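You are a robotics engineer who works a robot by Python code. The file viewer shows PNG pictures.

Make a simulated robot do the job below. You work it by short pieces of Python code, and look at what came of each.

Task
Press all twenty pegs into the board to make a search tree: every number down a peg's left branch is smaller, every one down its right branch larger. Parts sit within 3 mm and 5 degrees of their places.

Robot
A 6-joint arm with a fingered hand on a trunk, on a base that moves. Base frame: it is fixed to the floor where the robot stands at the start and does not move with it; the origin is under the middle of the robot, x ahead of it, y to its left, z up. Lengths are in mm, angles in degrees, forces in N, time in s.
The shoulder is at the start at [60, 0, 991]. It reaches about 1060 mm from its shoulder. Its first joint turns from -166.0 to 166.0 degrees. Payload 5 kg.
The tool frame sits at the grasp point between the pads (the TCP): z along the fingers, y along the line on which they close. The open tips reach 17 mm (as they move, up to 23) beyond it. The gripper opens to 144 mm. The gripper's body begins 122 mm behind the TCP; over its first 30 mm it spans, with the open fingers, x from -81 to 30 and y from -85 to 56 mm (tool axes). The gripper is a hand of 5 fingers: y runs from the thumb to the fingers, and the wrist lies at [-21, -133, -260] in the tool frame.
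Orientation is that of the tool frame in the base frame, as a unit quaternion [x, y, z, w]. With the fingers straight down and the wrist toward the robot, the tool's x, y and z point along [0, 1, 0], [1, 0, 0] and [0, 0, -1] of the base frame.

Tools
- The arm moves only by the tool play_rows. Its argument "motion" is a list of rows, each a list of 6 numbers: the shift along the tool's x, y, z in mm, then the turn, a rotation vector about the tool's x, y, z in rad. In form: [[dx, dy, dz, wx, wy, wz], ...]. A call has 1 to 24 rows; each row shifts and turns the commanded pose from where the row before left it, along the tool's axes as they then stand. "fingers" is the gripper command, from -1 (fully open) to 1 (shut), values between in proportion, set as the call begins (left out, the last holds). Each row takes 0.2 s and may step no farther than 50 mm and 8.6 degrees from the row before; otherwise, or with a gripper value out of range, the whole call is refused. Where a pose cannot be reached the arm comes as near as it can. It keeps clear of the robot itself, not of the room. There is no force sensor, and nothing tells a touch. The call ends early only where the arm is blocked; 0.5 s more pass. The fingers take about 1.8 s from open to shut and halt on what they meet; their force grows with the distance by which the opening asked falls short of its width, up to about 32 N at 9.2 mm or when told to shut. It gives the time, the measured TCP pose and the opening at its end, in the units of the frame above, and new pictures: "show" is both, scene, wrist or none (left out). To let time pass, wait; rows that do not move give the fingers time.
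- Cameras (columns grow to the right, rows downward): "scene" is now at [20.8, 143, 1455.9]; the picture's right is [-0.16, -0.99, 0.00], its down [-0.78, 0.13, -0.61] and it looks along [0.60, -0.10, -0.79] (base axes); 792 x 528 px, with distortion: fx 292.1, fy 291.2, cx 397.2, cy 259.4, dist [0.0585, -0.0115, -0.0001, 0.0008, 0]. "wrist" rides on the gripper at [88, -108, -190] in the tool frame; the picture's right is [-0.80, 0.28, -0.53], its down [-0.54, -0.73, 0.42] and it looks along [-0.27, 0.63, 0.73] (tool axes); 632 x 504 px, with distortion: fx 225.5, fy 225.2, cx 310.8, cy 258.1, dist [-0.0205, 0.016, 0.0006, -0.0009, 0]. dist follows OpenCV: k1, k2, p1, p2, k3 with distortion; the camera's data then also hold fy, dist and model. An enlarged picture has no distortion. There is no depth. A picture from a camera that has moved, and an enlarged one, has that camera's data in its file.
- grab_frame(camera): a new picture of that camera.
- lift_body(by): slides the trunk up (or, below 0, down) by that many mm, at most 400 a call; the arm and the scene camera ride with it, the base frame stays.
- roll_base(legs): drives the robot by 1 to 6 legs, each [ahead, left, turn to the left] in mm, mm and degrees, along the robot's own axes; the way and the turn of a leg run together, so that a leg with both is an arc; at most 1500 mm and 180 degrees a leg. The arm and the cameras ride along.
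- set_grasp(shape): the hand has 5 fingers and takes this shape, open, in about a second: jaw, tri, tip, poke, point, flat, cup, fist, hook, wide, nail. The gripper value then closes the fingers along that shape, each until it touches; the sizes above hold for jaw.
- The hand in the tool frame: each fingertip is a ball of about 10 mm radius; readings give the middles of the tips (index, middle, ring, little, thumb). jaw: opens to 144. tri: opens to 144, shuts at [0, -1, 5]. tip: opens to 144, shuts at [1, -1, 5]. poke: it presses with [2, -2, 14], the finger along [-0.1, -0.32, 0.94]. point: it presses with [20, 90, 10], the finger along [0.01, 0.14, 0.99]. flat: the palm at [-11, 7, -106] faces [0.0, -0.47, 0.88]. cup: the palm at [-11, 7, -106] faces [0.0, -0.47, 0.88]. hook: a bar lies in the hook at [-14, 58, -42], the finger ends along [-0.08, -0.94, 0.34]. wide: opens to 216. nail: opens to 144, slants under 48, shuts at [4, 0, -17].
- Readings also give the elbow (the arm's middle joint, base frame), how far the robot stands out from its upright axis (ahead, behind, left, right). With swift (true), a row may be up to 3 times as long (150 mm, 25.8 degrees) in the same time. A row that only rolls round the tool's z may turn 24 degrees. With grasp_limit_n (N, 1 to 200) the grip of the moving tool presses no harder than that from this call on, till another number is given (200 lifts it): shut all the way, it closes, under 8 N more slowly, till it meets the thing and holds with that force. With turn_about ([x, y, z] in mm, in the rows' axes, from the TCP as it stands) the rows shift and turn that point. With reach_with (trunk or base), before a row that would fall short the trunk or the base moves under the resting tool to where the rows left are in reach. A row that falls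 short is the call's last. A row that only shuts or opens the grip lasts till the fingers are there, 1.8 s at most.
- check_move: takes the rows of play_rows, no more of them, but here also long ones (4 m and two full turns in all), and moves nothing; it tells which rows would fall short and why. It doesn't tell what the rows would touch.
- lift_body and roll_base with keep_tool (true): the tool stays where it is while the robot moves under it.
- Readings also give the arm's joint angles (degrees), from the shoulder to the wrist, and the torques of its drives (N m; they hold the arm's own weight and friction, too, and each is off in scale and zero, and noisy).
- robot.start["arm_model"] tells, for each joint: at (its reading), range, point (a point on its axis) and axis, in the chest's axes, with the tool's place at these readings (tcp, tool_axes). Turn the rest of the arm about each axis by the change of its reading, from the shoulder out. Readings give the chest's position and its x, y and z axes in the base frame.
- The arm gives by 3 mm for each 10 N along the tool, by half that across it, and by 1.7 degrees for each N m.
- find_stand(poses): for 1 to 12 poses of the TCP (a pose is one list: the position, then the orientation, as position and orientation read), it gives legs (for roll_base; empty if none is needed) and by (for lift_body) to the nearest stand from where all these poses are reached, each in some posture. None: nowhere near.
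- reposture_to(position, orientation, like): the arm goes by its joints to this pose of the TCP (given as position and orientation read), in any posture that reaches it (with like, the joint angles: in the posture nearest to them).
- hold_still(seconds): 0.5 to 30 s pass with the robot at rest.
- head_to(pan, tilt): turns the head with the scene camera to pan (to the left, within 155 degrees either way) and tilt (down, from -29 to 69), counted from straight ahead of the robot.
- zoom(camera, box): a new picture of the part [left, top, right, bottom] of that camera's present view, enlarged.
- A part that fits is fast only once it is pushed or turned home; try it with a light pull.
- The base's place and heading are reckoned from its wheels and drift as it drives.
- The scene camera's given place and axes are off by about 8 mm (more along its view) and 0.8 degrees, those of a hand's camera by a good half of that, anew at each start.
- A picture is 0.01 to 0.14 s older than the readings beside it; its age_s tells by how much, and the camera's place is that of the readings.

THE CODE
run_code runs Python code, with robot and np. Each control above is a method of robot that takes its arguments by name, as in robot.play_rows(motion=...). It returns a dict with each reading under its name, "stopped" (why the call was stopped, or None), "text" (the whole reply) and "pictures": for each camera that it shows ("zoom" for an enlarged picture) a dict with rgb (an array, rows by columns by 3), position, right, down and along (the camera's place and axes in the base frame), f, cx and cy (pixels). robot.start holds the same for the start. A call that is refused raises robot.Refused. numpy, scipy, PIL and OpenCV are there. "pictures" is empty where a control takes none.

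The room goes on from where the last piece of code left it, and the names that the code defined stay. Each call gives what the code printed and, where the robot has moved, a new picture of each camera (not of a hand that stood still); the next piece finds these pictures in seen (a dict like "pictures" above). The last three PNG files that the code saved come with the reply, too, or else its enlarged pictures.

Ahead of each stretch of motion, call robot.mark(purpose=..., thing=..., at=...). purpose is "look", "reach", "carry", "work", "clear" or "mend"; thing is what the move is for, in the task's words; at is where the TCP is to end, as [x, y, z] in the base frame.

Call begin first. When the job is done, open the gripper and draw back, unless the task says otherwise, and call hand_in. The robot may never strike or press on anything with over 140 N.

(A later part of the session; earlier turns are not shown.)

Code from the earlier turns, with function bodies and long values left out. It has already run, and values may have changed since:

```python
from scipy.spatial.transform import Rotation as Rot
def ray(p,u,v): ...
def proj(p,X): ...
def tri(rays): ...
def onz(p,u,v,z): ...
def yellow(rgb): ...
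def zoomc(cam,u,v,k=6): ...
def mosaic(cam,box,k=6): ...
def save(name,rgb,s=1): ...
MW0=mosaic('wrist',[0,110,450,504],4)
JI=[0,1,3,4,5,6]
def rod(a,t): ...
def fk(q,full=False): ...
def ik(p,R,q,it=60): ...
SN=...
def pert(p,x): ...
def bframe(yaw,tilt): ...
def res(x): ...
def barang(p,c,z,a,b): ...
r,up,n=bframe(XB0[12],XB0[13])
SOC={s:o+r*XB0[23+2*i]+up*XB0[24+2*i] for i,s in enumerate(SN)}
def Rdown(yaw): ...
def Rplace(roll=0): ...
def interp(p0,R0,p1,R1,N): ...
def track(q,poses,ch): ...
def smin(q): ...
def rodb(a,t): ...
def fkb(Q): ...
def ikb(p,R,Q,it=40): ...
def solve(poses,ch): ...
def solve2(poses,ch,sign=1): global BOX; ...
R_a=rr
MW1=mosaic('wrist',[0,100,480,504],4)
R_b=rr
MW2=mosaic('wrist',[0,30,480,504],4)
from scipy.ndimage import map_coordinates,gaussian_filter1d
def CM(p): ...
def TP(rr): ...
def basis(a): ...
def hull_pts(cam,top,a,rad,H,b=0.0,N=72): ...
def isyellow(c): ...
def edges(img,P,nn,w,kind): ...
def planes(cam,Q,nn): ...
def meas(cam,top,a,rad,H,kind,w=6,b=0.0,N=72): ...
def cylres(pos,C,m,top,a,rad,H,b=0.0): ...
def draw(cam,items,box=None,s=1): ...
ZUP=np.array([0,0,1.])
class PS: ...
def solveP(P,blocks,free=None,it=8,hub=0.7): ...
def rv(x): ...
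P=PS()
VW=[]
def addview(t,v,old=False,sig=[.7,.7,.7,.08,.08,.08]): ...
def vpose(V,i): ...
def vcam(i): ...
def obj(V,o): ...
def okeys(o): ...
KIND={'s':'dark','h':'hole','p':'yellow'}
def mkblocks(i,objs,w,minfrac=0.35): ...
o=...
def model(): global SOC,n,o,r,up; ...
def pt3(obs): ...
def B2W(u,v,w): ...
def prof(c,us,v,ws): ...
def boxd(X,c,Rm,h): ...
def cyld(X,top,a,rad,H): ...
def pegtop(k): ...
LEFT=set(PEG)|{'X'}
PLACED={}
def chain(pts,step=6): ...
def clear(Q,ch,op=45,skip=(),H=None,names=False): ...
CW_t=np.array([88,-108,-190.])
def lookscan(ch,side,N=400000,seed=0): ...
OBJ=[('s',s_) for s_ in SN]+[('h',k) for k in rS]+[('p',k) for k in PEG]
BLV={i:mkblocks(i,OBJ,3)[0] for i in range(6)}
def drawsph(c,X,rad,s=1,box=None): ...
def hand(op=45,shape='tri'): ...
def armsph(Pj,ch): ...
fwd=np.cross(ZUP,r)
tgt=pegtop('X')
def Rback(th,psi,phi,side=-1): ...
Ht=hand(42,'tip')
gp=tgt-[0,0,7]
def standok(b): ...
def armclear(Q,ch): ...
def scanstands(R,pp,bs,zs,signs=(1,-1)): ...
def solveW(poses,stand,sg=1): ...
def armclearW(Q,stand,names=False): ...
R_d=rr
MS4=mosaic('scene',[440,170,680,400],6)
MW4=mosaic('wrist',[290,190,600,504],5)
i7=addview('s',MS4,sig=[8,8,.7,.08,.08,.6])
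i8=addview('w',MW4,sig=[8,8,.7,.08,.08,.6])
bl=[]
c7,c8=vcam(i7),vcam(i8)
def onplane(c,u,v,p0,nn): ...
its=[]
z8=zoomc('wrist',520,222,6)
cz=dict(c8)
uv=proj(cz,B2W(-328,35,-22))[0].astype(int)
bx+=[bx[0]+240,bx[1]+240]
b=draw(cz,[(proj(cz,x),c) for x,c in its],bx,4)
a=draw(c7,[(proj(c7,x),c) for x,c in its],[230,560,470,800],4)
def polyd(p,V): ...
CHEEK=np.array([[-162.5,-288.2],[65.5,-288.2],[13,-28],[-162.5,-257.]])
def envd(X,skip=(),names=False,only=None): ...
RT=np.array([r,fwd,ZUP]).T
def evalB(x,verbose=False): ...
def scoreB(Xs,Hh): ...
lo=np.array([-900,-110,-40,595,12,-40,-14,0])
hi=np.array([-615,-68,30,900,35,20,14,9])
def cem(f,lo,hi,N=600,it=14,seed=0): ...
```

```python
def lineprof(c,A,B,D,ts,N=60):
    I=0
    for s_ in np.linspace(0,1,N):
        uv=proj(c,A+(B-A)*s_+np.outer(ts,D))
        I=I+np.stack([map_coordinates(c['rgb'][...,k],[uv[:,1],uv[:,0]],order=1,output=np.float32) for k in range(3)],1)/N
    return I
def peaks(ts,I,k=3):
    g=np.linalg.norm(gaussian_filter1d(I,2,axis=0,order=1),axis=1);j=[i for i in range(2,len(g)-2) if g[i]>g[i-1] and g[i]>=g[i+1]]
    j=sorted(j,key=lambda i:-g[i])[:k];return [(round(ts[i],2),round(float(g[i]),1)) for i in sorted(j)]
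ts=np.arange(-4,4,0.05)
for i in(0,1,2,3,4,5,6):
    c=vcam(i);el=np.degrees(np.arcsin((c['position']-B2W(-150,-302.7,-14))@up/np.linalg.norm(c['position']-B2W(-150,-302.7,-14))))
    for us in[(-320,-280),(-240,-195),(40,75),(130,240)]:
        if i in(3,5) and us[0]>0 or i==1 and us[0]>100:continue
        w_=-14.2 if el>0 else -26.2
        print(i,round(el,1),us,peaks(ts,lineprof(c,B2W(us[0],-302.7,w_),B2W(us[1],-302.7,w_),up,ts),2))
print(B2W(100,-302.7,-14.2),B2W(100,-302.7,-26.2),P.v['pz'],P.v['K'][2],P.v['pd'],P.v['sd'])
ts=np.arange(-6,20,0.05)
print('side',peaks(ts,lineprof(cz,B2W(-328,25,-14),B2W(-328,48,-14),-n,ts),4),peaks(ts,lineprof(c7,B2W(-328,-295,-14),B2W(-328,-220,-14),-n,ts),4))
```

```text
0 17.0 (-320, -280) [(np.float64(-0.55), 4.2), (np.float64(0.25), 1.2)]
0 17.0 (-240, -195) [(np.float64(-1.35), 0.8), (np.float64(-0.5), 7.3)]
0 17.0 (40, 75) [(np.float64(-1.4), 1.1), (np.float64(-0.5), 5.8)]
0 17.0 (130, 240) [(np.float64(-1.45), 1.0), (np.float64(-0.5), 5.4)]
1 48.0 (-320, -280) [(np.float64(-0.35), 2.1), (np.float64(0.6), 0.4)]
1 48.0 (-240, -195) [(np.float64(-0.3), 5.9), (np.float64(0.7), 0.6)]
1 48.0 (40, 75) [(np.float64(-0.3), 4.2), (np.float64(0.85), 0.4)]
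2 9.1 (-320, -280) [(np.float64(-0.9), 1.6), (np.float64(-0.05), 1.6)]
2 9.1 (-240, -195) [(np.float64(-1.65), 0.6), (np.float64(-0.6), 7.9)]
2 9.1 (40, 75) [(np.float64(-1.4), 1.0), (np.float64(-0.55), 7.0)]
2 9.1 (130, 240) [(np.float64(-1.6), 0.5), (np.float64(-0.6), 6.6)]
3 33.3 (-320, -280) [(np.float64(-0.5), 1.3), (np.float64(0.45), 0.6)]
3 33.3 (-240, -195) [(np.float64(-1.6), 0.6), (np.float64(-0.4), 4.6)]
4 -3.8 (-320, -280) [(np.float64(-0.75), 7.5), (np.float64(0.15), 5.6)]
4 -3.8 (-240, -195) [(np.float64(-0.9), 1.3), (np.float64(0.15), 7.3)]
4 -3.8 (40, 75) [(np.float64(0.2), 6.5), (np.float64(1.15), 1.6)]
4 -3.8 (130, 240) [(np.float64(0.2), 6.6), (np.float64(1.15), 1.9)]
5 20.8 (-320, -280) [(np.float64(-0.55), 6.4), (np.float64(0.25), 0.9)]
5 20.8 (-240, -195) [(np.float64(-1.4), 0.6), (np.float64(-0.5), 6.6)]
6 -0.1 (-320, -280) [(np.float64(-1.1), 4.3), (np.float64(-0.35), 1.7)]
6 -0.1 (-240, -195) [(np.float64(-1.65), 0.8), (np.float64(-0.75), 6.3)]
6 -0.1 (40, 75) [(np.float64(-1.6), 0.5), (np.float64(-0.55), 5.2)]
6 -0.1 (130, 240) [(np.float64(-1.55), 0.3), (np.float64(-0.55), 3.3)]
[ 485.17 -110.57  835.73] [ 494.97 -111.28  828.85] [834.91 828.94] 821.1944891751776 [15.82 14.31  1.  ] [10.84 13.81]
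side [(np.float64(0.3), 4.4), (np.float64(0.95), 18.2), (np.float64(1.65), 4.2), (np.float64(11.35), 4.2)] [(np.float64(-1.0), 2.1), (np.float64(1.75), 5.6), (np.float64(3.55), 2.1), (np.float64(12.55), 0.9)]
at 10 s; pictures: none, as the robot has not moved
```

```python
robot.mark(purpose='reach',thing='peg under the board',at=[387,597,977])
rr=robot.set_grasp(shape='point');print(rr['text']);R_e=rr
Hw=mosaic('wrist',[285,170,440,330],6);Hs=mosaic('scene',[370,195,470,300],6)
save('hw.png',(255*(Hw['rgb']/255.)**0.6).astype(np.uint8));save('hs.png',(255*(Hs['rgb']/255.)**0.6).astype(np.uint8),1.5)
```

```text
time_s: 11.9
position: [386.7, 596.7, 977.6]
orientation: [0.705, 0.709, 0.0, 0.001]
opening: 136.2
shape: point
fingertips: [[20.3, 89.7, -0.5], [-13.5, -12.3, -74.2], [-34.0, -14.4, -81.9], [-53.3, -14.4, -86.9], [26.1, 47.8, -39.1]]
joint angles: [0.7, -13.9, 0.0, 91.1, -21.6, 77.7, -22.7]
joint torques: [-0.41, -14.48, -1.39, -17.05, 0.3, -2.11, 0.08]
elbow: [-136.6, 576.0, 1107.8]
trunk travel left (down, up): [-166.0, 424.0]
robot x, y, heading: [-151.7, 575.4, 0.4]
stands out: [641.0, 319.0, 319.0, 319.0]
chest position: [-151.1, 575.7, 756.8]
chest axes: [[1.0, 0.0084, -0.0004], [-0.0084, 1.0, -0.0004], [0.0004, 0.0004, 1.0]]
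head pan, tilt: [-12.0, 23.9]
at 12 s; pictures: scene, wrist, hw.png, hs.png
```

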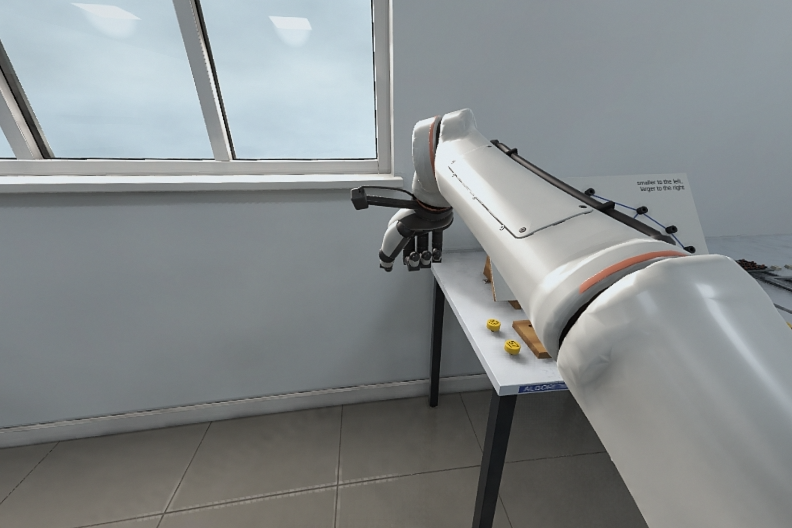

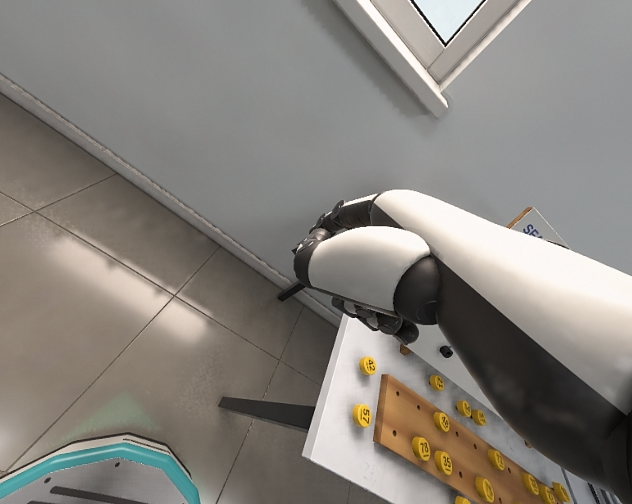

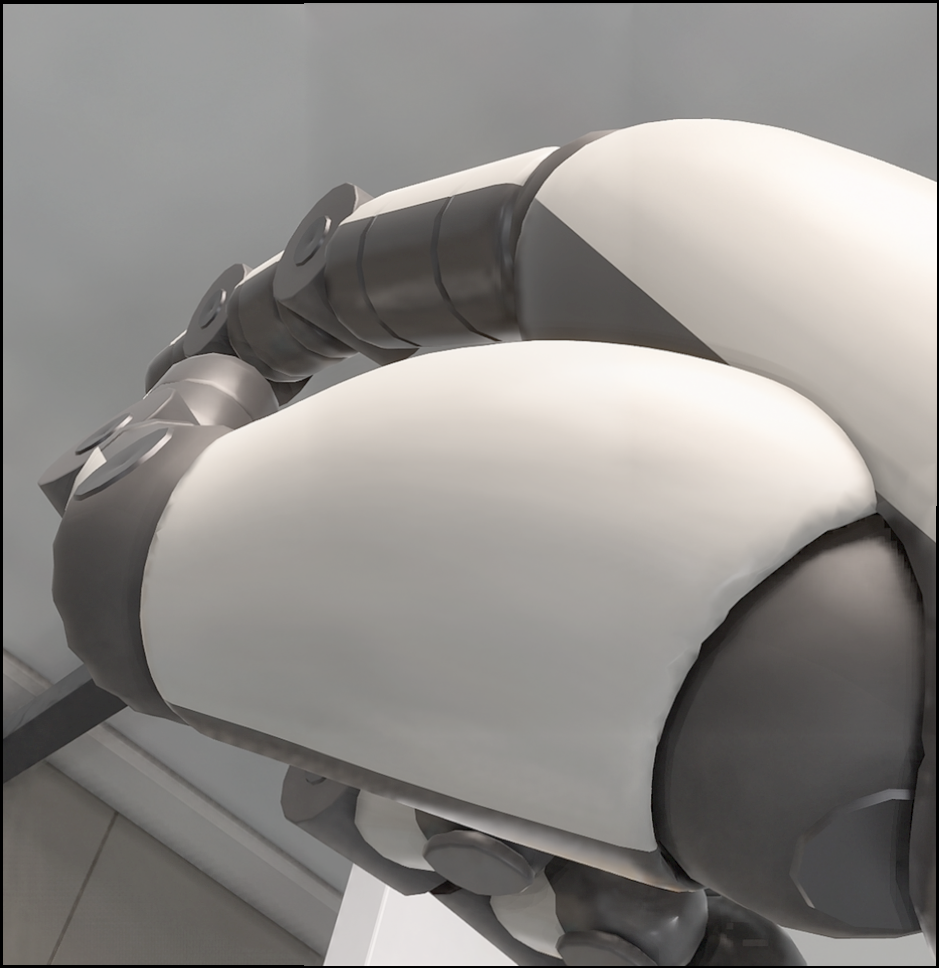

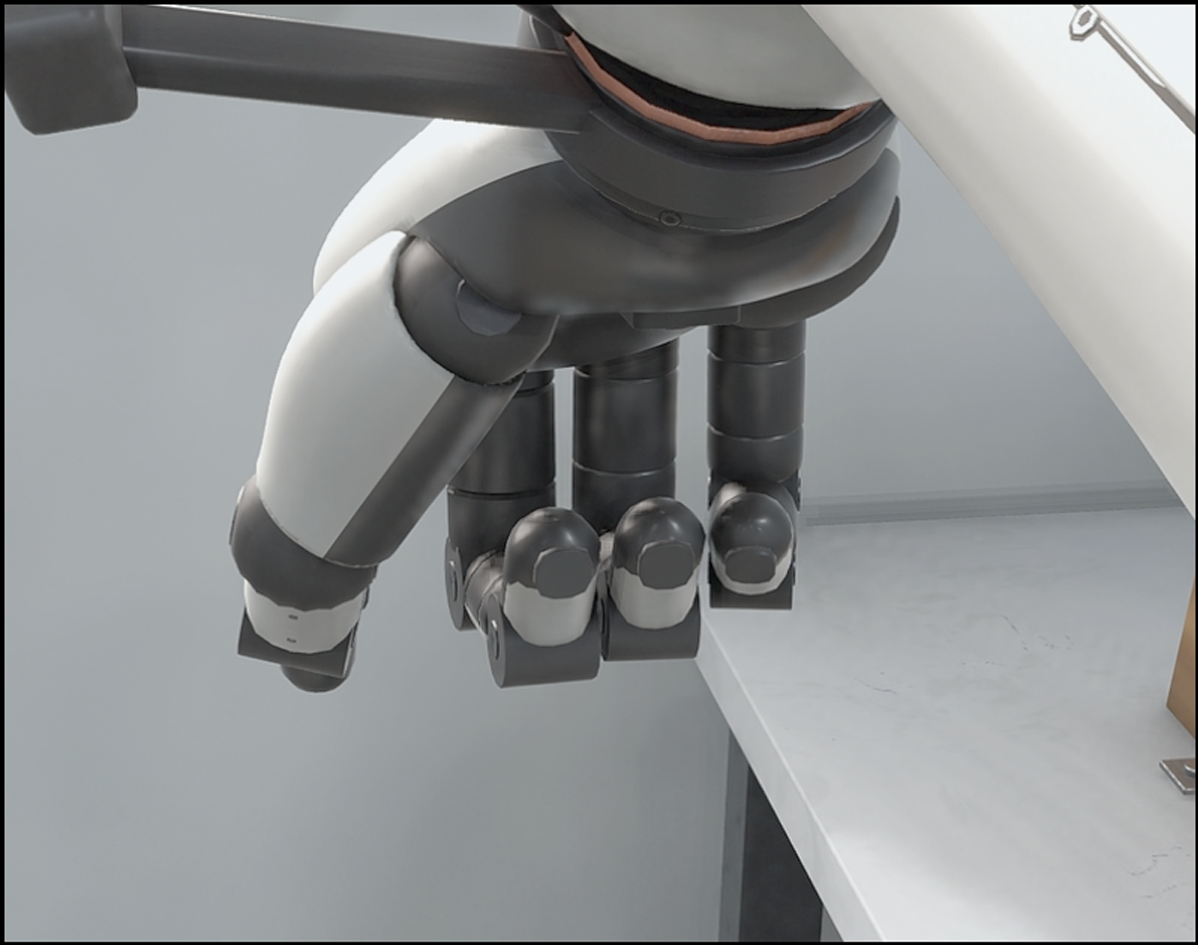

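```python
rr=robot.set_grasp(shape='tip');print(rr['fingertips'],rr['opening']);R_f=rr
Hw2=mosaic('wrist',[285,170,440,330],6);Hs2=mosaic('scene',[365,195,465,325],6)
save('hw.png',(255*(Hw2['rgb']/255.)**0.6).astype(np.uint8));save('hs.png',(255*(Hs2['rgb']/255.)**0.6).astype(np.uint8),1.3)
```

```text
[[0.5, 80.3, 3.8], [-13.4, -5.4, -68.7], [-34.8, -11.2, -80.5], [-52.1, -13.7, -90.1], [2.5, -78.2, 4.2]] 137.7
at 13 s; pictures: scene, wrist, hw.png, hs.png
```

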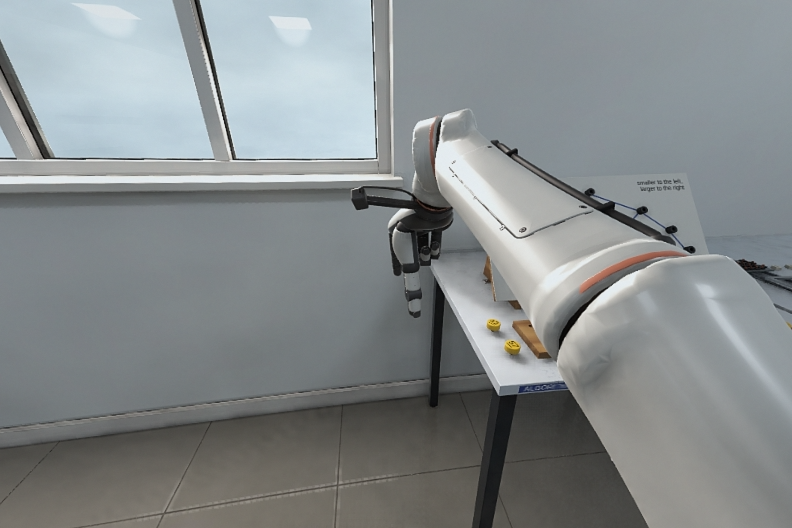

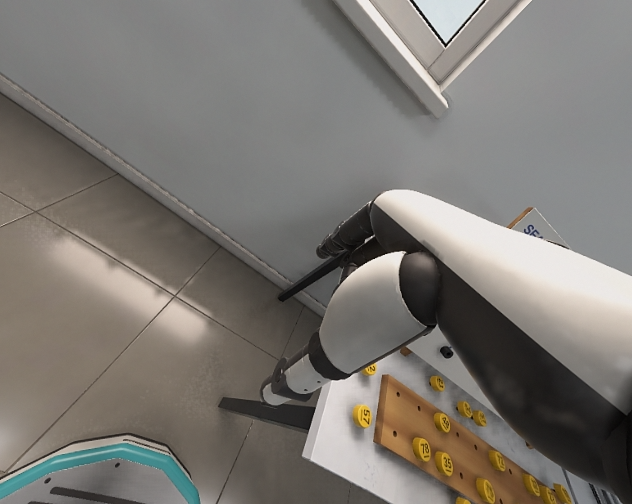

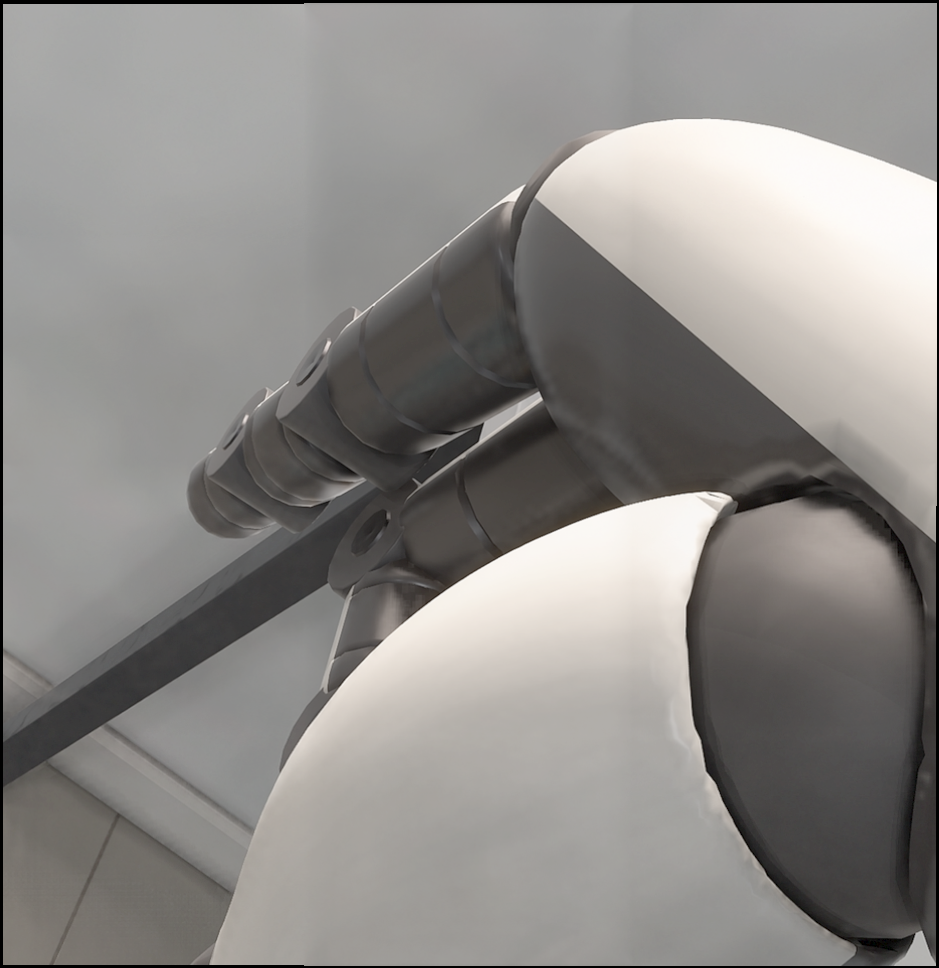

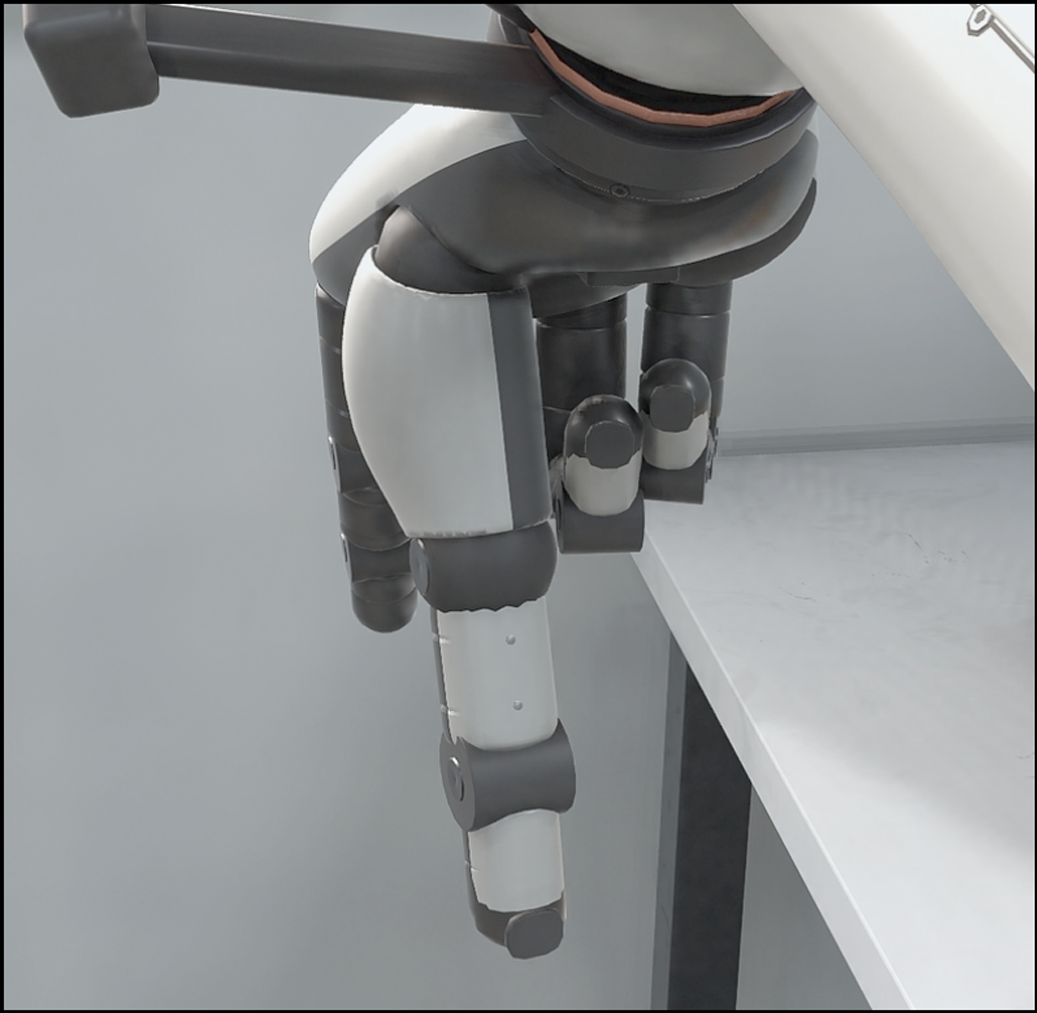

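```python
def toolcam(v,t,p,R):
    c=pert(v,P.v['m'+t]);c['position']=R.T@(c['position']-p)
    for k in('right','down','along'):c[k]=R.T@c[k]
    return c
CWR=[]
for rr_,w in[(robot.start,MW0),(R_a,MW1),(R_b,MW2),(R_d,MW4),(R_e,Hw),(R_f,Hw2)]:
    p,R=TP(rr_);CWR.append(R.T@CM(w));print(R.T@(w['position']-p))
CW_R=Rot.from_matrix(CWR).mean().as_matrix();print(np.round(CW_R,4).T.tolist())
def toolfromcam(w):
    R=CM(w)@CW_R.T;return np.array(w['position'])-R@CW_t,R
p,R=toolfromcam(Hw2);cw,cs=toolcam(Hw2,'w',p,R),toolcam(Hs2,'s',p,R);cs1=toolcam(Hs,'s',p,R)
for nm,a,b in[('iPIP',(312,361),(333,462)),('iDIP',(233,433),(346,559)),('itip',(225,497),(383,600))]:
    print(nm,tri([ray(cw,*a),ray(cs,b[0]/1.3,b[1]/1.3)]))
print('mPIP',tri([ray(cw,370,531),ray(cs1,455/1.5,578/1.5)]))
print('tip proj',proj(cw,[0.5,81,4.5]),proj(cs,[0.5,81,4.5])*1.3,proj(cs,[0,-82,3.5])*1.3)
for nm,uv,y in[('mDIP disc',(497,637),5),('mDIP low',(550,684),3),('rDIP low',(652,658),3),('lDIP low',(750,608),0),('lPIP outer',(801,490),30),('mPIP low',(465,630),35)]:
    print(nm,onplane(cs1,uv[0]/1.5,uv[1]/1.5,np.array([0,y,0.]),np.array([0,1.,0])))
print(robot.grab_frame(camera='wrist').keys())
```

```text
[  87.4 -107.4 -188.1]
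[  89.02 -108.35 -191.5 ]
[  87.92 -107.96 -190.5 ]
[  87.83 -105.89 -191.17]
[  87.73 -106.03 -191.17]
[  87.9  -106.16 -191.1 ]
[[-0.7961, 0.2845, -0.5341], [-0.5426, -0.7264, 0.4218], [-0.268, 0.6256, 0.7327]]
iPIP (array([ 20.51,  66.91, -47.11]), [0.9631405981150317, 0.9631405981150073])
iDIP (array([ 15.14,  78.23, -11.88]), [0.9479995366682564, 0.9479995366682841])
itip (array([ 5.62, 75.96,  1.44]), [0.13371490441016956, 0.13371490441015577])
mPIP (array([ -2.75,  47.5 , -41.51]), [0.5274588050296054, 0.5274588050296132])
tip proj [[241.2  499.72]] [[397.3  600.09]] [[545.9  908.35]]
mDIP disc [ -2.26   5.   -45.42]
mDIP low [-13.9    3.   -33.79]
rDIP low [-37.09   3.   -37.84]
lDIP low [-58.17  -0.   -49.35]
lPIP outer [-79.62  30.   -63.72]
mPIP low [ -1.94  35.   -33.51]
dict_keys(['stopped', 'text', 'taken', 'pictures'])
at 13 s; pictures: none, as the robot has not moved
```

```python
FM=dict(tip=[0.5,81,4.5,9.5],dip=[2.5,78.5,-14,10.3],pip=[7,68,-46,11.5],mcp=[12,45,-90,14],mp=[-14,45,-43,12.5])
def handhook():
    S=chain([FM['tip'],FM['dip']],3)+chain([FM['dip'],FM['pip'],FM['mcp']],5)
    S+=chain([(-13,47,-92,14),FM['mp'],(-13.5,10,-45,12),(-13,-6,-69,10)])
    S+=chain([(-39,43,-97,13),(-38,40,-48,12.5),(-37,5,-49,12),(-35,-11,-80,10)])+chain([(-66,35,-105,13),(-68,30,-61,12),(-58,0,-60,11),(-52,-13,-90,10)])
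    S+=chain([(0,-82,3.5,10.5),(2,-82,-20,12.5),(4,-72,-55,15),(8,-55,-110,22)])
    for x,y in((8,34),(-24,34),(-56,26)):S+=chain([(x,y,-106,25),(x,y-30,-140,25),(x*0.6-10,-50,-168,30)])
    S+=chain([(-21,-70,-180,36),(-21,-133,-260,42)])+[np.array([91.5,-116,-199.5,20])]+chain([(80,-114,-203,12),(0,-95,-205,12)])
    return np.array(S)
HH=handhook();TIP=np.array(FM['tip'][:3])
def Rhook(gam,pit,rol):
    z=fwd;y=-ZUP;R=np.array([np.cross(y,z),y,z]).T       # palm up, finger ahead
    fa=np.array([-0.11,0.3,0.95]);fa/=np.linalg.norm(fa)
    return rod(ZUP,np.radians(gam))@rod(r,np.radians(pit))@R@rod(fa,np.radians(rol))
def hookpose(x,pc,side):
    be,h,gam,pit,rol=x;R=Rhook(gam,pit,rol);b=np.radians(be)
    tp=pc+25.5*(np.sin(b)*fwd+side*np.cos(b)*r);tp[2]=803.8+h
    return tp-R@TIP,R
def hookscore(Xs,pc,side,skip=('X',)):
    ps=[hookpose(x,pc,side) for x in Xs];X=np.einsum('nij,kj->nki',np.array([b for a,b in ps]),HH[:,:3])+np.array([a for a,b in ps])[:,None]
    d=envd(X,skip)-HH[:,3];dp=cyld(X,pc,ZUP,16,25)-HH[:,3]
    need=np.where((HH[:,2]>-50)&(HH[:,1]>60),1.2,3.5)
    return (d-need).min(1),dp.min(1),d,X
for side in(1,-1):
  for dep in(0,12,22,40):
    pc=tgt-fwd*dep-side*r*{0:0,12:18,22:28,40:40}[dep]
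    def f(Xs):
        d,dp,_,_=hookscore(Xs,pc,side);return Xs[:,0]+12*np.minimum(d,0)+12*np.minimum(dp+0.15,0)
    x=cem(f,np.array([0,11.5,-5 if side>0 else -90,-35,-70]),np.array([80,19,90 if side>0 else 5,35,70]),N=300,it=12)
    d,dp,dd,X=hookscore([x],pc,side);nm=envd(X[0],('X',),True)[1]
    print(side,dep,x,d,dp,[(HH[j,:3].round().tolist(),round(dd[0,j],1),str(nm[j])) for j in np.argsort(dd[0]-np.where((HH[:,2]>-50)&(HH[:,1]>60),1.2,3.5))[:4]])
```

```text
1 0 [13.25 11.55 26.48  8.11 25.16] [-1.04] [0.] [([5.0, 72.0, -33.0], np.float64(0.2), 'board'), ([4.0, 74.0, -27.0], np.float64(0.2), 'board'), ([8.0, 24.0, -117.0], np.float64(2.7), '27'), ([-14.0, 45.0, -43.0], np.float64(3.3), 'board')]
1 12 [39.24 12.45 32.49 10.15 28.29] [-0.84] [-0.07] [([5.0, 72.0, -33.0], np.float64(0.4), 'board'), ([4.0, 74.0, -27.0], np.float64(0.4), 'board'), ([-14.0, 45.0, -43.0], np.float64(2.7), 'board'), ([-14.0, 45.0, -43.0], np.float64(2.7), 'board')]
1 22 [52.1  12.49 45.07 10.84 24.13] [-0.43] [-0.03] [([-14.0, 45.0, -43.0], np.float64(3.1), 'board'), ([-14.0, 45.0, -43.0], np.float64(3.1), 'board'), ([5.0, 72.0, -33.0], np.float64(0.8), 'board'), ([4.0, 74.0, -27.0], np.float64(0.8), 'board')]
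1 40 [67.92 13.59 59.97 13.89 25.76] [0.39] [-0.16] [([8.0, 65.0, -52.0], np.float64(3.9), 'table'), ([2.0, 78.0, -14.0], np.float64(1.7), 'table'), ([2.0, 78.0, -14.0], np.float64(1.7), 'table'), ([3.0, 76.0, -20.0], np.float64(1.9), 'table')]
-1 0 [10.12 11.63 -7.54  6.97 22.96] [-0.28] [-0.04] [([4.0, 74.0, -27.0], np.float64(0.9), 'board'), ([3.0, 76.0, -20.0], np.float64(1.0), 'board'), ([8.0, 34.0, -106.0], np.float64(3.3), 'rack'), ([2.0, 78.0, -14.0], np.float64(2.0), 'table')]
-1 12 [ 22.06  12.27 -18.77   7.05  32.22] [0.02] [0.] [([3.0, 76.0, -20.0], np.float64(1.2), 'board'), ([8.0, 34.0, -106.0], np.float64(3.7), 'rack'), ([2.0, 78.0, -14.0], np.float64(1.7), 'board'), ([2.0, 78.0, -14.0], np.float64(1.7), 'board')]
-1 22 [ 39.36  11.54 -32.74   5.66  44.53] [0.01] [-0.15] [([8.0, 34.0, -106.0], np.float64(3.5), '72'), ([3.0, 76.0, -20.0], np.float64(1.2), 'board'), ([2.0, 78.0, -14.0], np.float64(1.5), 'board'), ([2.0, 78.0, -14.0], np.float64(1.5), 'board')]
-1 40 [ 62.95  11.68 -59.33   3.93  44.28] [0.49] [0.] [([2.0, 78.0, -14.0], np.float64(1.7), 'board'), ([2.0, 78.0, -14.0], np.float64(1.7), 'board'), ([2.0, 79.0, -8.0], np.float64(1.8), 'board'), ([-38.0, 41.0, -64.0], np.float64(4.2), 'RLLR')]
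at 13 s; pictures: none, as the robot has not moved
```

```python
hk=[(tgt,[20,12,27,9,25]),(tgt-fwd*12-r*25,[39,12.5,33,10,28]),(tgt-fwd*22-r*35,[52,12.5,45,11,24]),(tgt-fwd*40-r*45,[68,13.5,60,12,25]),(tgt-fwd*62-r*50,[80,14,62,-5,25])]
hp=[hookpose(x,pc,1) for pc,x in hk]
np.set_printoptions(precision=0)
for bx in(-145,-220):
  for by in(100,0,-100,-200):
    for z in(680,760,900,1050):
        ch=np.array([bx,by,z]);Q,s=solve2(hp,ch,1)
        if s.min()>0:print(ch,s,Q[0],Q[3],armclear(Q,ch).min().round())
np.set_printoptions(precision=2)
```

```text
[-145  100  680] [106. 104.  96.  72.  56.] [47. 12. 86. 35. 92. 88.] [ 45.  32.  59.  11. 136.  56.] 73.0
[-145  100  760] [113. 112. 105.  86.  78.] [47. 14. 95. 40. 86. 81.] [ 45.  33.  70.  15. 127.  52.] 73.0
[-145  100  900] [117. 118. 113.  99.  98.] [ 47.  23. 104.  49.  78.  66.] [ 45.  40.  79.  20. 114.  45.] 73.0
[-145  100 1050] [115. 118. 115. 101. 104.] [ 47.  38. 105.  59.  72.  50.] [ 45.  53.  80.  25. 104.  39.] 73.0
[-145    0  680] [114. 113. 109.  96.  82.] [38.  1. 99. 40. 81. 95.] [ 37.  20.  78.  21. 121.  63.] 73.0
[-145    0  760] [117. 118. 116. 105.  97.] [ 38.   4. 108.  46.  75.  86.] [ 37.  22.  87.  24. 114.  58.] 73.0
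[-145    0  900] [113. 120. 122. 114. 111.] [ 39.  14. 117.  59.  68.  67.] [ 37.  30.  95.  30. 103.  49.] 73.0
[-145    0 1050] [107. 115. 122. 116. 115.] [ 39.  31. 118.  72.  66.  45.] [37. 45. 96. 36. 93. 39.] 73.0
[-145 -100  680] [113. 116. 115. 108.  95.] [ 27.  -7. 108.  44.  69. 104.] [ 28.  11.  90.  30. 108.  72.] 73.0
[-145 -100  760] [107. 116. 119. 115. 107.] [ 27.  -5. 117.  53.  63.  93.] [ 28.  13.  98.  33. 101.  65.] 73.0
[-145 -100  900] [ 95. 106. 121. 122. 117.] [ 27.   6. 127.  71.  58.  69.] [ 28.  22. 107.  40.  92.  53.] 73.0
[-145 -100 1050] [ 95. 103. 117. 123. 116.] [ 27.  26. 128.  88.  60.  40.] [ 28.  39. 107.  48.  84.  39.] 73.0
[-145 -200  680] [ 91. 102. 116. 114. 102.] [ 13. -13. 114.  46.  54. 117.] [18.  4. 98. 37. 94. 81.] 73.0
[-145 -200  760] [ 83.  94. 115. 119. 111.] [ 13. -11. 123.  58.  49. 104.] [ 18.   7. 106.  42.  89.  73.] 73.0
[-145 -200  900] [ 74.  85. 106. 123. 117.] [ 13.   1. 133.  85.  46.  71.] [ 18.  17. 114.  51.  81.  57.] 73.0
[-145 -200 1050] [ 86.  92. 104. 122. 107.] [ 13.  23. 134. 106.  55.  36.] [ 18.  35. 115.  61.  76.  40.] 73.0
[-220  100  760] [103. 102.  92.  66.  53.] [42. 23. 83. 41. 82. 88.] [ 40.  45.  51.  17. 127.  61.] 73.0
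[-220  100  900] [109. 109. 103.  82.  80.] [42. 31. 92. 51. 74. 73.] [ 40.  49.  62.  22. 115.  53.] 73.0
[-220  100 1050] [107. 109. 104.  84.  88.] [42. 44. 93. 61. 69. 58.] [ 40.  62.  63.  27. 106.  47.] 73.0
[-220    0  680] [105. 105.  99.  80.  59.] [ 33.  11.  87.  41.  77. 101.] [ 33.  31.  61.  23. 119.  71.] 73.0
[-220    0  760] [109. 111. 107.  92.  80.] [33. 13. 96. 48. 71. 92.] [ 33.  32.  71.  26. 112.  65.] 73.0
[-220    0  900] [106. 113. 114. 103.  97.] [ 33.  22. 105.  61.  64.  73.] [ 33.  39.  80.  32. 102.  56.] 73.0
[-220    0 1050] [102. 109. 114. 104. 103.] [ 33.  38. 107.  74.  62.  53.] [33. 52. 81. 37. 94. 47.] 73.0
[-220 -100  680] [104. 108. 108.  97.  78.] [ 23.   4.  97.  44.  65. 108.] [ 25.  22.  75.  31. 106.  78.] 73.0
[-220 -100  760] [100. 108. 113. 106.  93.] [ 23.   6. 105.  54.  59.  98.] [ 25.  24.  84.  35. 100.  71.] 73.0
[-220 -100  900] [ 91. 102. 115. 113. 106.] [ 23.  15. 115.  72.  54.  74.] [25. 32. 92. 41. 91. 59.] 73.0
[-220 -100 1050] [ 92. 100. 112. 114. 108.] [ 23.  33. 116.  88.  56.  49.] [25. 46. 93. 48. 84. 47.] 73.0
[-220 -200  680] [ 89.  98. 109. 105.  86.] [ 11.  -1. 102.  46.  52. 119.] [15. 16. 83. 38. 93. 85.] 73.0
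[-220 -200  760] [ 80.  91. 109. 112.  99.] [ 11.   1. 111.  59.  46. 106.] [15. 18. 92. 42. 88. 78.] 73.0
[-220 -200  900] [ 72.  84. 104. 117. 109.] [ 11.  11. 120.  84.  44.  75.] [ 15.  27. 100.  51.  80.  63.] 73.0
[-220 -200 1050] [ 84.  90. 103. 116. 106.] [ 11.  30. 121. 105.  51.  44.] [ 15.  42. 101.  59.  76.  48.] 73.0
at 13 s; pictures: none, as the robot has not moved
```

```python
robot.mark(purpose='reach',thing='peg under the board',at=[390,110,977])
rr=robot.roll_base(legs=[[8,-485,0]]);print(rr['text']);R_g=rr;LAST=rr
def vpose(V,i):
    w=VW[i];m=V['m'+w['t']];d=V[('v',i)]
    pos=w['pos']+w['C']@m[:3]+d[:3];C=rv(d[3:])@w['C']@rv(m[3:])
    if w['old']:
        od=V[w['old'] if isinstance(w['old'],str) else 'odo'];Rz=rv(np.array([0,0,od[2]]));pos=Rz@pos+[od[0],od[1],0];C=Rz@C
    return pos,C
def vkeys(i):
    w=VW[i];return ['m'+w['t'],('v',i)]+([w['old'] if isinstance(w['old'],str) else 'odo'] if w['old'] else [])
def mkblocks(i,objs,w,minfrac=0.35):
    c=vcam(i);out=[];pts=[]
    for o_ in objs:
        top,a,rad,H,b=obj(P.v,o_);dep=(top-c['position'])@c['along']
        if dep<80:continue
        uv=proj(c,top)[0];Hh,Ww=c['rgb'].shape[:2]
        if not(0<uv[0]<Ww and 0<uv[1]<Hh):continue
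        N=24 if o_[0]=='h' else 60
        m,Q=meas(c,top,a,rad,H,KIND[o_[0]],min(w,rad*c['f']/dep*0.8),max(b,0),N)
        if len(m)<minfrac*N:continue
        sc=c['f']/dep
        out.append((vkeys(i)+okeys(o_),(lambda V,i=i,o_=o_,m=m,sc=sc:cylres(*vpose(V,i),m,*obj(V,o_))*sc),1.0));pts.append(Q)
    return out,pts
P.add('odo2',[0,0,0],[15,15,2]);GRP='odo2'
MS5=mosaic('scene',[270,180,570,410],6);MW5=mosaic('wrist',[0,100,480,504],4)
i9=addview('s',MS5,GRP);i10=addview('w',MW5,GRP)
for w in(20,10,5,3):
    for i in(i9,i10):BLV[i]=mkblocks(i,OBJ,w)[0]
    print(solveP(P,BLV[i9]+BLV[i10],free=['odo2',('v',i9),('v',i10)],hub=w/5),P.v['odo2'],P.v[('v',i9)],P.v[('v',i10)])
```

```text
time_s: 15.6
position: [395.2, 121.0, 978.5]
orientation: [0.705, 0.709, 0.001, -0.001]
opening: 143.8
shape: tip
fingertips: [[1.7, 81.4, 4.3], [-13.4, -5.1, -67.5], [-35.3, -9.8, -79.1], [-50.6, -12.1, -88.1], [0.2, -83.4, 3.4]]
joint angles: [0.9, -13.9, 0.0, 91.1, -21.2, 77.7, -22.9]
joint torques: [-1.26, -13.93, -1.08, -17.95, 0.14, -1.89, 0.15]
elbow: [-129.9, 101.1, 1110.4]
trunk travel left (down, up): [-166.0, 424.0]
robot x, y, heading: [-138.6, 103.9, 0.2]
stands out: [633.0, 319.0, 319.0, 319.0]
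chest position: [-144.2, 102.3, 757.2]
chest axes: [[1.0, 0.0054, -0.0005], [-0.0054, 1.0, 0.0005], [0.0005, -0.0005, 1.0]]
head pan, tilt: [-12.0, 23.9]
(np.float64(1.9669163314872908), 2500) [-2.45 -1.89 -0.61] [-1.3  -0.51 -0.34  0.16 -0.24 -0.04] [ 1.3   0.5   2.07  0.11  0.05 -0.02]
(np.float64(0.10814831691260725), 3145) [-1.3  -0.58 -0.73] [ 0.37 -0.23  0.07  0.01  0.   -0.04] [-0.38  0.23  0.87 -0.   -0.05  0.02]
(np.float64(0.10701085283234966), 3132) [-1.31 -0.53 -0.73] [ 0.39 -0.22  0.08  0.01  0.01 -0.04] [-0.39  0.22  0.84 -0.01 -0.05  0.03]
(np.float64(0.1050913693077561), 3119) [-1.32 -0.53 -0.73] [ 0.38 -0.23  0.07  0.01  0.   -0.04] [-0.39  0.22  0.82 -0.01 -0.05  0.03]
at 16 s; pictures: scene, wrist, 191_zoom.png, 192_zoom.png, 193_zoom.png
```

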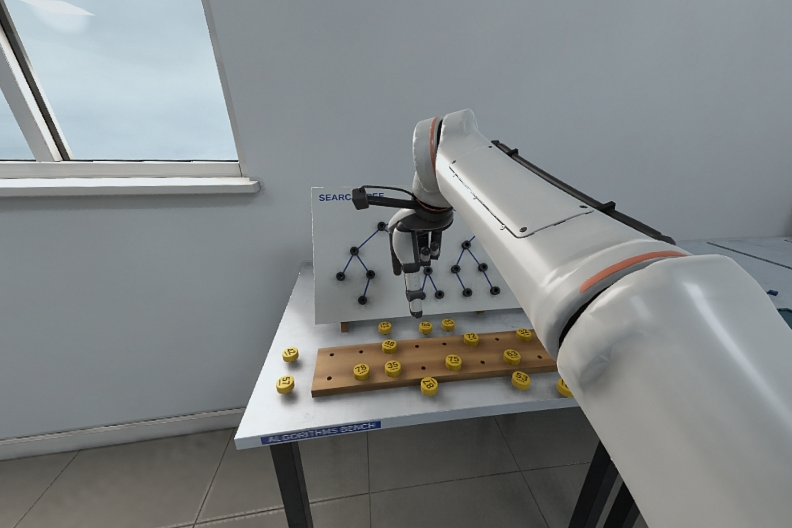

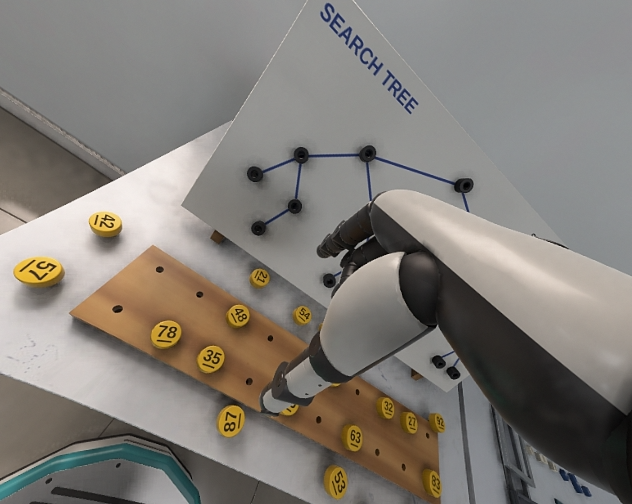

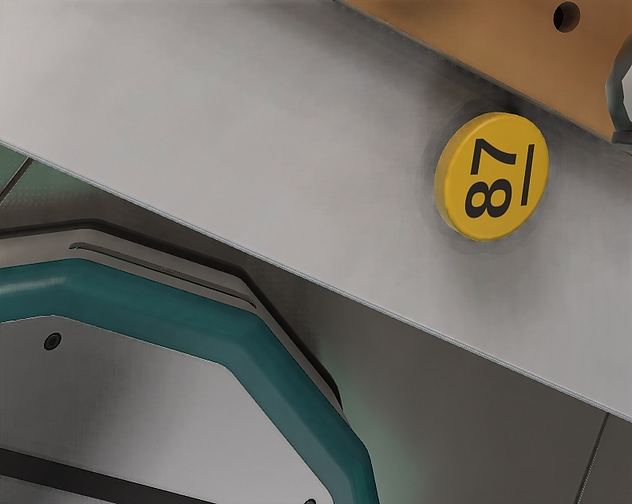

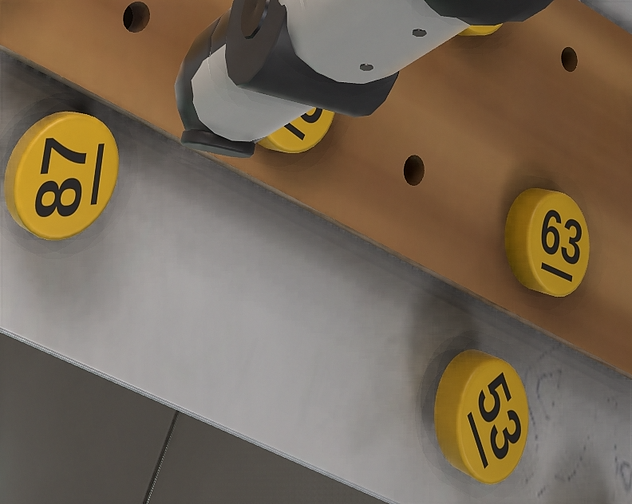

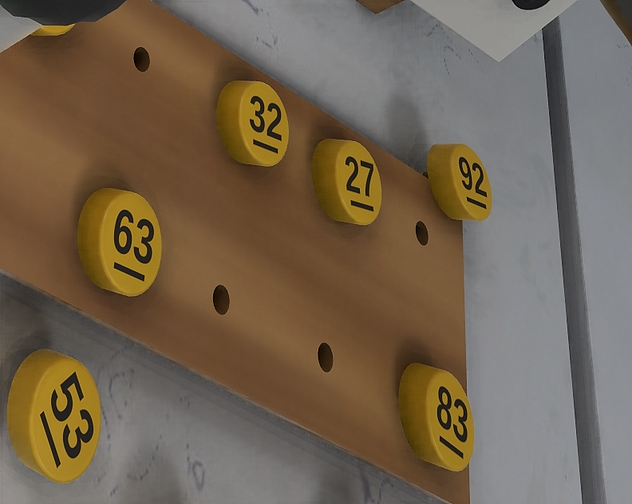

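```python
from scipy.interpolate import BSpline
def odoT():
    od=P.v[GRP];return rv(np.array([0,0,od[2]])),np.array([od[0],od[1],0])
def b2w(p,R):
    Rz,t=odoT();return Rz@p+t,Rz@R
def w2b(p):
    Rz,t=odoT();return Rz.T@(np.array(p)-t)
def chest():
    A=np.array(LAST['chest axes']).T;hd=np.arctan2(A[1,0],A[0,0]);return b2w(np.array(LAST['chest position'],float),rod(ZUP,hd))
def qnow():return np.array(LAST['joint angles'],float)[JI]
def ikw(p,R,seed=None):
    c,Rc=chest()
    if seed is None:
        Q,s=solve2([(Rc.T@(p-c),Rc.T@R)],np.zeros(3),1);return Q[0],s[0]
    Q,e,s=ikb((Rc.T@(p-c))[None],(Rc.T@R)[None],np.array(seed,float)[None],40);return Q[0],(s[0] if e[0]<0.5 else 0)
def fkw(Q):
    c,Rc=chest();t,R,Pj,A=fkb(np.atleast_2d(Q));return t@Rc.T+c,Rc@R,Pj@Rc.T+c
def clearW(Q,H,skip=()):
    t,R,Pj=fkw(Q);X=np.einsum('nij,kj->nki',R,H[:,:3])+t[:,None];Xa,Ra=armsph(Pj,0)
    X=np.concatenate([X,Xa],1);d,nm=envd(X,skip,True);d=d-np.r_[H[:,3],Ra];j=d.argmin(1);i=np.arange(len(t))
    return d[i,j],nm[i,j],[H[k,:3].round().tolist() if k<len(H) else 'arm%d'%(k-len(H)) for k in j]
def spline(C,N=300):
    C=np.array(C);k=min(3,len(C)-1);kn=np.r_[np.zeros(k),np.linspace(0,1,len(C)-k+1),np.ones(k)]
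    return BSpline(kn,C,k)(np.linspace(0,1,N))
def ctrlq(poses,q0):
    """poses: first follows from q0, those marked None-seed are solved globally"""
    C=[];q=q0
    for it in poses:
        if len(it)==6:q=np.array(it,float)
        else:
            q1,s=(ikw(it[0],it[1],q) if len(it)==2 else (None,0))
            if s==0:q1,s=ikw(it[0],it[1])
            assert s>0,('no ik',it[0]);q=q1
        C.append(q)
    return np.array(C)
def timing(t,R,Q=None,v0=12,v1=12,vmax=46,wmax=8.2,qmax=11,acc=14):
    dp=np.linalg.norm(np.diff(t,axis=0),axis=1);dw=np.degrees(np.linalg.norm(Rot.from_matrix(R[:-1].transpose(0,2,1)@R[1:]).as_rotvec(),axis=1))
    ds=np.maximum(dp,dw*vmax/wmax)
    if Q is not None:ds=np.maximum(ds,np.abs(np.diff(Q,axis=0)).max(1)*vmax/qmax)
    s=np.r_[0,np.cumsum(ds)];sm=(s[1:]+s[:-1])/2
    v=np.minimum(vmax,np.minimum(np.sqrt(v0**2+2*acc*sm*0.5),np.sqrt(v1**2+2*acc*(s[-1]-sm)*0.5)))
    T=np.r_[0,np.cumsum(ds/v+1e-9)];N=max(1,int(np.ceil(T[-1]-1e-3)));u=np.interp(np.linspace(0,T[-1],N+1),T,np.arange(len(t)))
    out=[]
    for x in u:
        i=min(int(x),len(t)-2);f=x-i;out.append((t[i]*(1-f)+t[i+1]*f,R[i]@Rot.from_rotvec(f*Rot.from_matrix(R[i].T@R[i+1]).as_rotvec()).as_matrix()))
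    return out
def torows(W):
    return [np.r_[Ra.T@(pb-pa),Rot.from_matrix(Ra.T@Rb).as_rotvec()].round(5).tolist() for (pa,Ra),(pb,Rb) in zip(W[:-1],W[1:])]
def play(rows,fingers=None,**kw):
    global LAST
    nc=int(np.ceil(len(rows)/24));per=int(np.ceil(len(rows)/nc))
    for k in range(0,len(rows),per):
        a=dict(kw)
        if fingers is not None:a['fingers']=float(fingers)
        LAST=robot.play_rows(motion=[list(map(float,x)) for x in rows[k:k+per]],**a)
        if LAST['stopped']:print('STOPPED',LAST['text']);raise RuntimeError('stopped')
    return LAST
def handpose(i):
    pos,C=vpose(P.v,i);R=C@CWT_R.T;return pos-R@CWT_t,R
def settool():
    global CWT_R,CWT_t
    CWT_R=CW_R@rv(P.v['mw'][3:]);CWT_t=CW_t+CW_R@P.v['mw'][:3]
settool();HP=handpose(i10);print(HP,b2w(*TP(LAST)))
def report(Q,H,skip=(),N=12):
    d,nm,part=clearW(Q[::3],H,skip);t,R,Pj=fkw(Q[::3]);sm=min(smin(q) for q in Q[::10])
    for ch_ in np.array_split(np.arange(len(d)),N):
        j=ch_[d[ch_].argmin()];print('   ',t[j].round(),round(d[j],1),nm[j],part[j])
    print('   smin',round(sm),'q range',Q.min(0).round(),Q.max(0).round())
p1,R1=hookpose([20,12,27,9,25],tgt,1);fdir=R1@np.array([-0.11,0.3,0.95]);fdir[2]=0;fdir/=np.linalg.norm(fdir)
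ph=p1-fdir*72+ZUP*24
C=ctrlq([HP,(HP[0]+[-25,-20,25],HP[1]),(ph-fdir*40+ZUP*110,R1,0),(ph-fdir*10+ZUP*35,R1),(ph,R1)],qnow());print(C.round())
Q=spline(C);report(Q,HH);t,R,_=fkw(Q);W=timing(t,R,Q);print(len(W))
```

```text
(array([395.58, 116.29, 978.57]), array([[ 0.01,  1.  ,  0.  ],
       [ 1.  , -0.01,  0.  ],
       [ 0.  ,  0.  , -1.  ]])) (array([395.4, 115.4, 978.5]), array([[ 0.01,  1.  ,  0.  ],
       [ 1.  , -0.01,  0.  ],
       [ 0.  ,  0.  , -1.  ]]))
[[  1. -14.  91. -21.  77. -23.]
 [  5. -16.  89. -21.  83. -28.]
 [ 59.  10.  80.  25. 112.  80.]
 [ 56.  11.  90.  31. 101.  78.]
 [ 55.  12.  94.  33.  97.  76.]]
    [396. 116. 979.] 90.3 board [0.0, 81.0, 4.0]
    [391.  90. 983.] 82.7 LRR [0.0, 81.0, 4.0]
    [408.  64. 984.] 66.8 LRR [0.0, 81.0, 4.0]
    [429.  24. 990.] 56.2 LRRR [0.0, 81.0, 4.0]
    [448. -42. 996.] 45.0 RLLR [0.0, 81.0, 4.0]
    [451. -57. 996.] 44.3 RLLR [0.0, 81.0, 4.0]
    [ 454. -151.  989.] 41.4 RLRR [0.0, 81.0, 4.0]
    [ 452. -184.  978.] 39.0 RLRR [0.0, 81.0, 4.0]
    [ 451. -204.  964.] 38.4 RLRR [0.0, 81.0, 4.0]
    [ 452. -212.  949.] 34.7 board [0.0, 81.0, 4.0]
    [ 456. -214.  932.] 21.1 27 [8.0, 61.0, -59.0]
    [ 459. -212.  914.] 5.7 27 [9.0, 58.0, -65.0]
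   smin 103 q range [  1. -14.  85. -21.  77. -23.] [ 55.  12.  94.  33. 103.  77.]
28
at 16 s; pictures: none, as the robot has not moved
```

```python
ph=p1-fdir*66+ZUP*36
C=ctrlq([HP,(HP[0]+[-25,-20,25],HP[1]),(ph-fdir*40+ZUP*100,R1,0),(ph-fdir*10+ZUP*35,R1),(ph,R1)],qnow())
Q=spline(C);report(Q,HH,N=4);t,R,_=fkw(Q);W=timing(t,R,Q)
robot.mark(purpose='reach',thing='peg under the board',at=w2b(ph).round().tolist())
play(torows(W));CMD=W[-1];print(LAST['text']);print(CMD[0],b2w(*TP(LAST))[0])
MS6=mosaic('scene',[330,200,620,400],6);MW6=mosaic('wrist',[0,0,632,504],3)
save('mw.png',MW6['rgb'],0.6);save('ms.png',MS6['rgb'],0.9)
```

```text
[404.  73. 985.] 68.7 LRR [0.0, 81.0, 4.0]
    [ 454.  -55. 1000.] 44.2 RLLR [0.0, 81.0, 4.0]
    [ 456. -199.  975.] 36.3 RLRR [0.0, 81.0, 4.0]
    [ 465. -209.  926.] 12.6 board [0.0, 81.0, 4.0]
   smin 102 q range [  1. -14.  84. -21.  77. -23.] [ 55.  12.  93.  33. 103.  78.]
time_s: 22.5
position: [469.5, -202.2, 926.2]
orientation: [-0.448, 0.508, -0.305, 0.669]
opening: 143.7
shape: tip
fingertips: [[1.7, 81.4, 4.3], [-13.4, -5.1, -67.5], [-35.3, -9.8, -79.1], [-50.6, -12.1, -88.1], [0.2, -83.4, 3.4]]
joint angles: [54.4, 11.5, 0.0, 92.7, 33.0, 97.2, 76.9]
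joint torques: [-0.63, -23.72, -0.74, -16.58, 2.98, 1.82, 0.07]
elbow: [-19.7, 13.1, 1096.8]
joints allow a turn about the tool's z of: [150.0, -80.0]
trunk travel left (down, up): [-166.0, 424.0]
robot x, y, heading: [-143.6, 100.8, 0.5]
stands out: [633.0, 319.0, 319.0, 514.0]
chest position: [-142.8, 102.9, 757.6]
chest axes: [[1.0, 0.0053, -0.0005], [-0.0053, 1.0, 0.0006], [0.0005, -0.0006, 1.0]]
head pan, tilt: [-12.0, 23.9]
[ 464.98 -208.42  925.06] [ 465.55 -208.72  926.2 ]
at 22 s; pictures: scene, wrist, mw.png, ms.png
```

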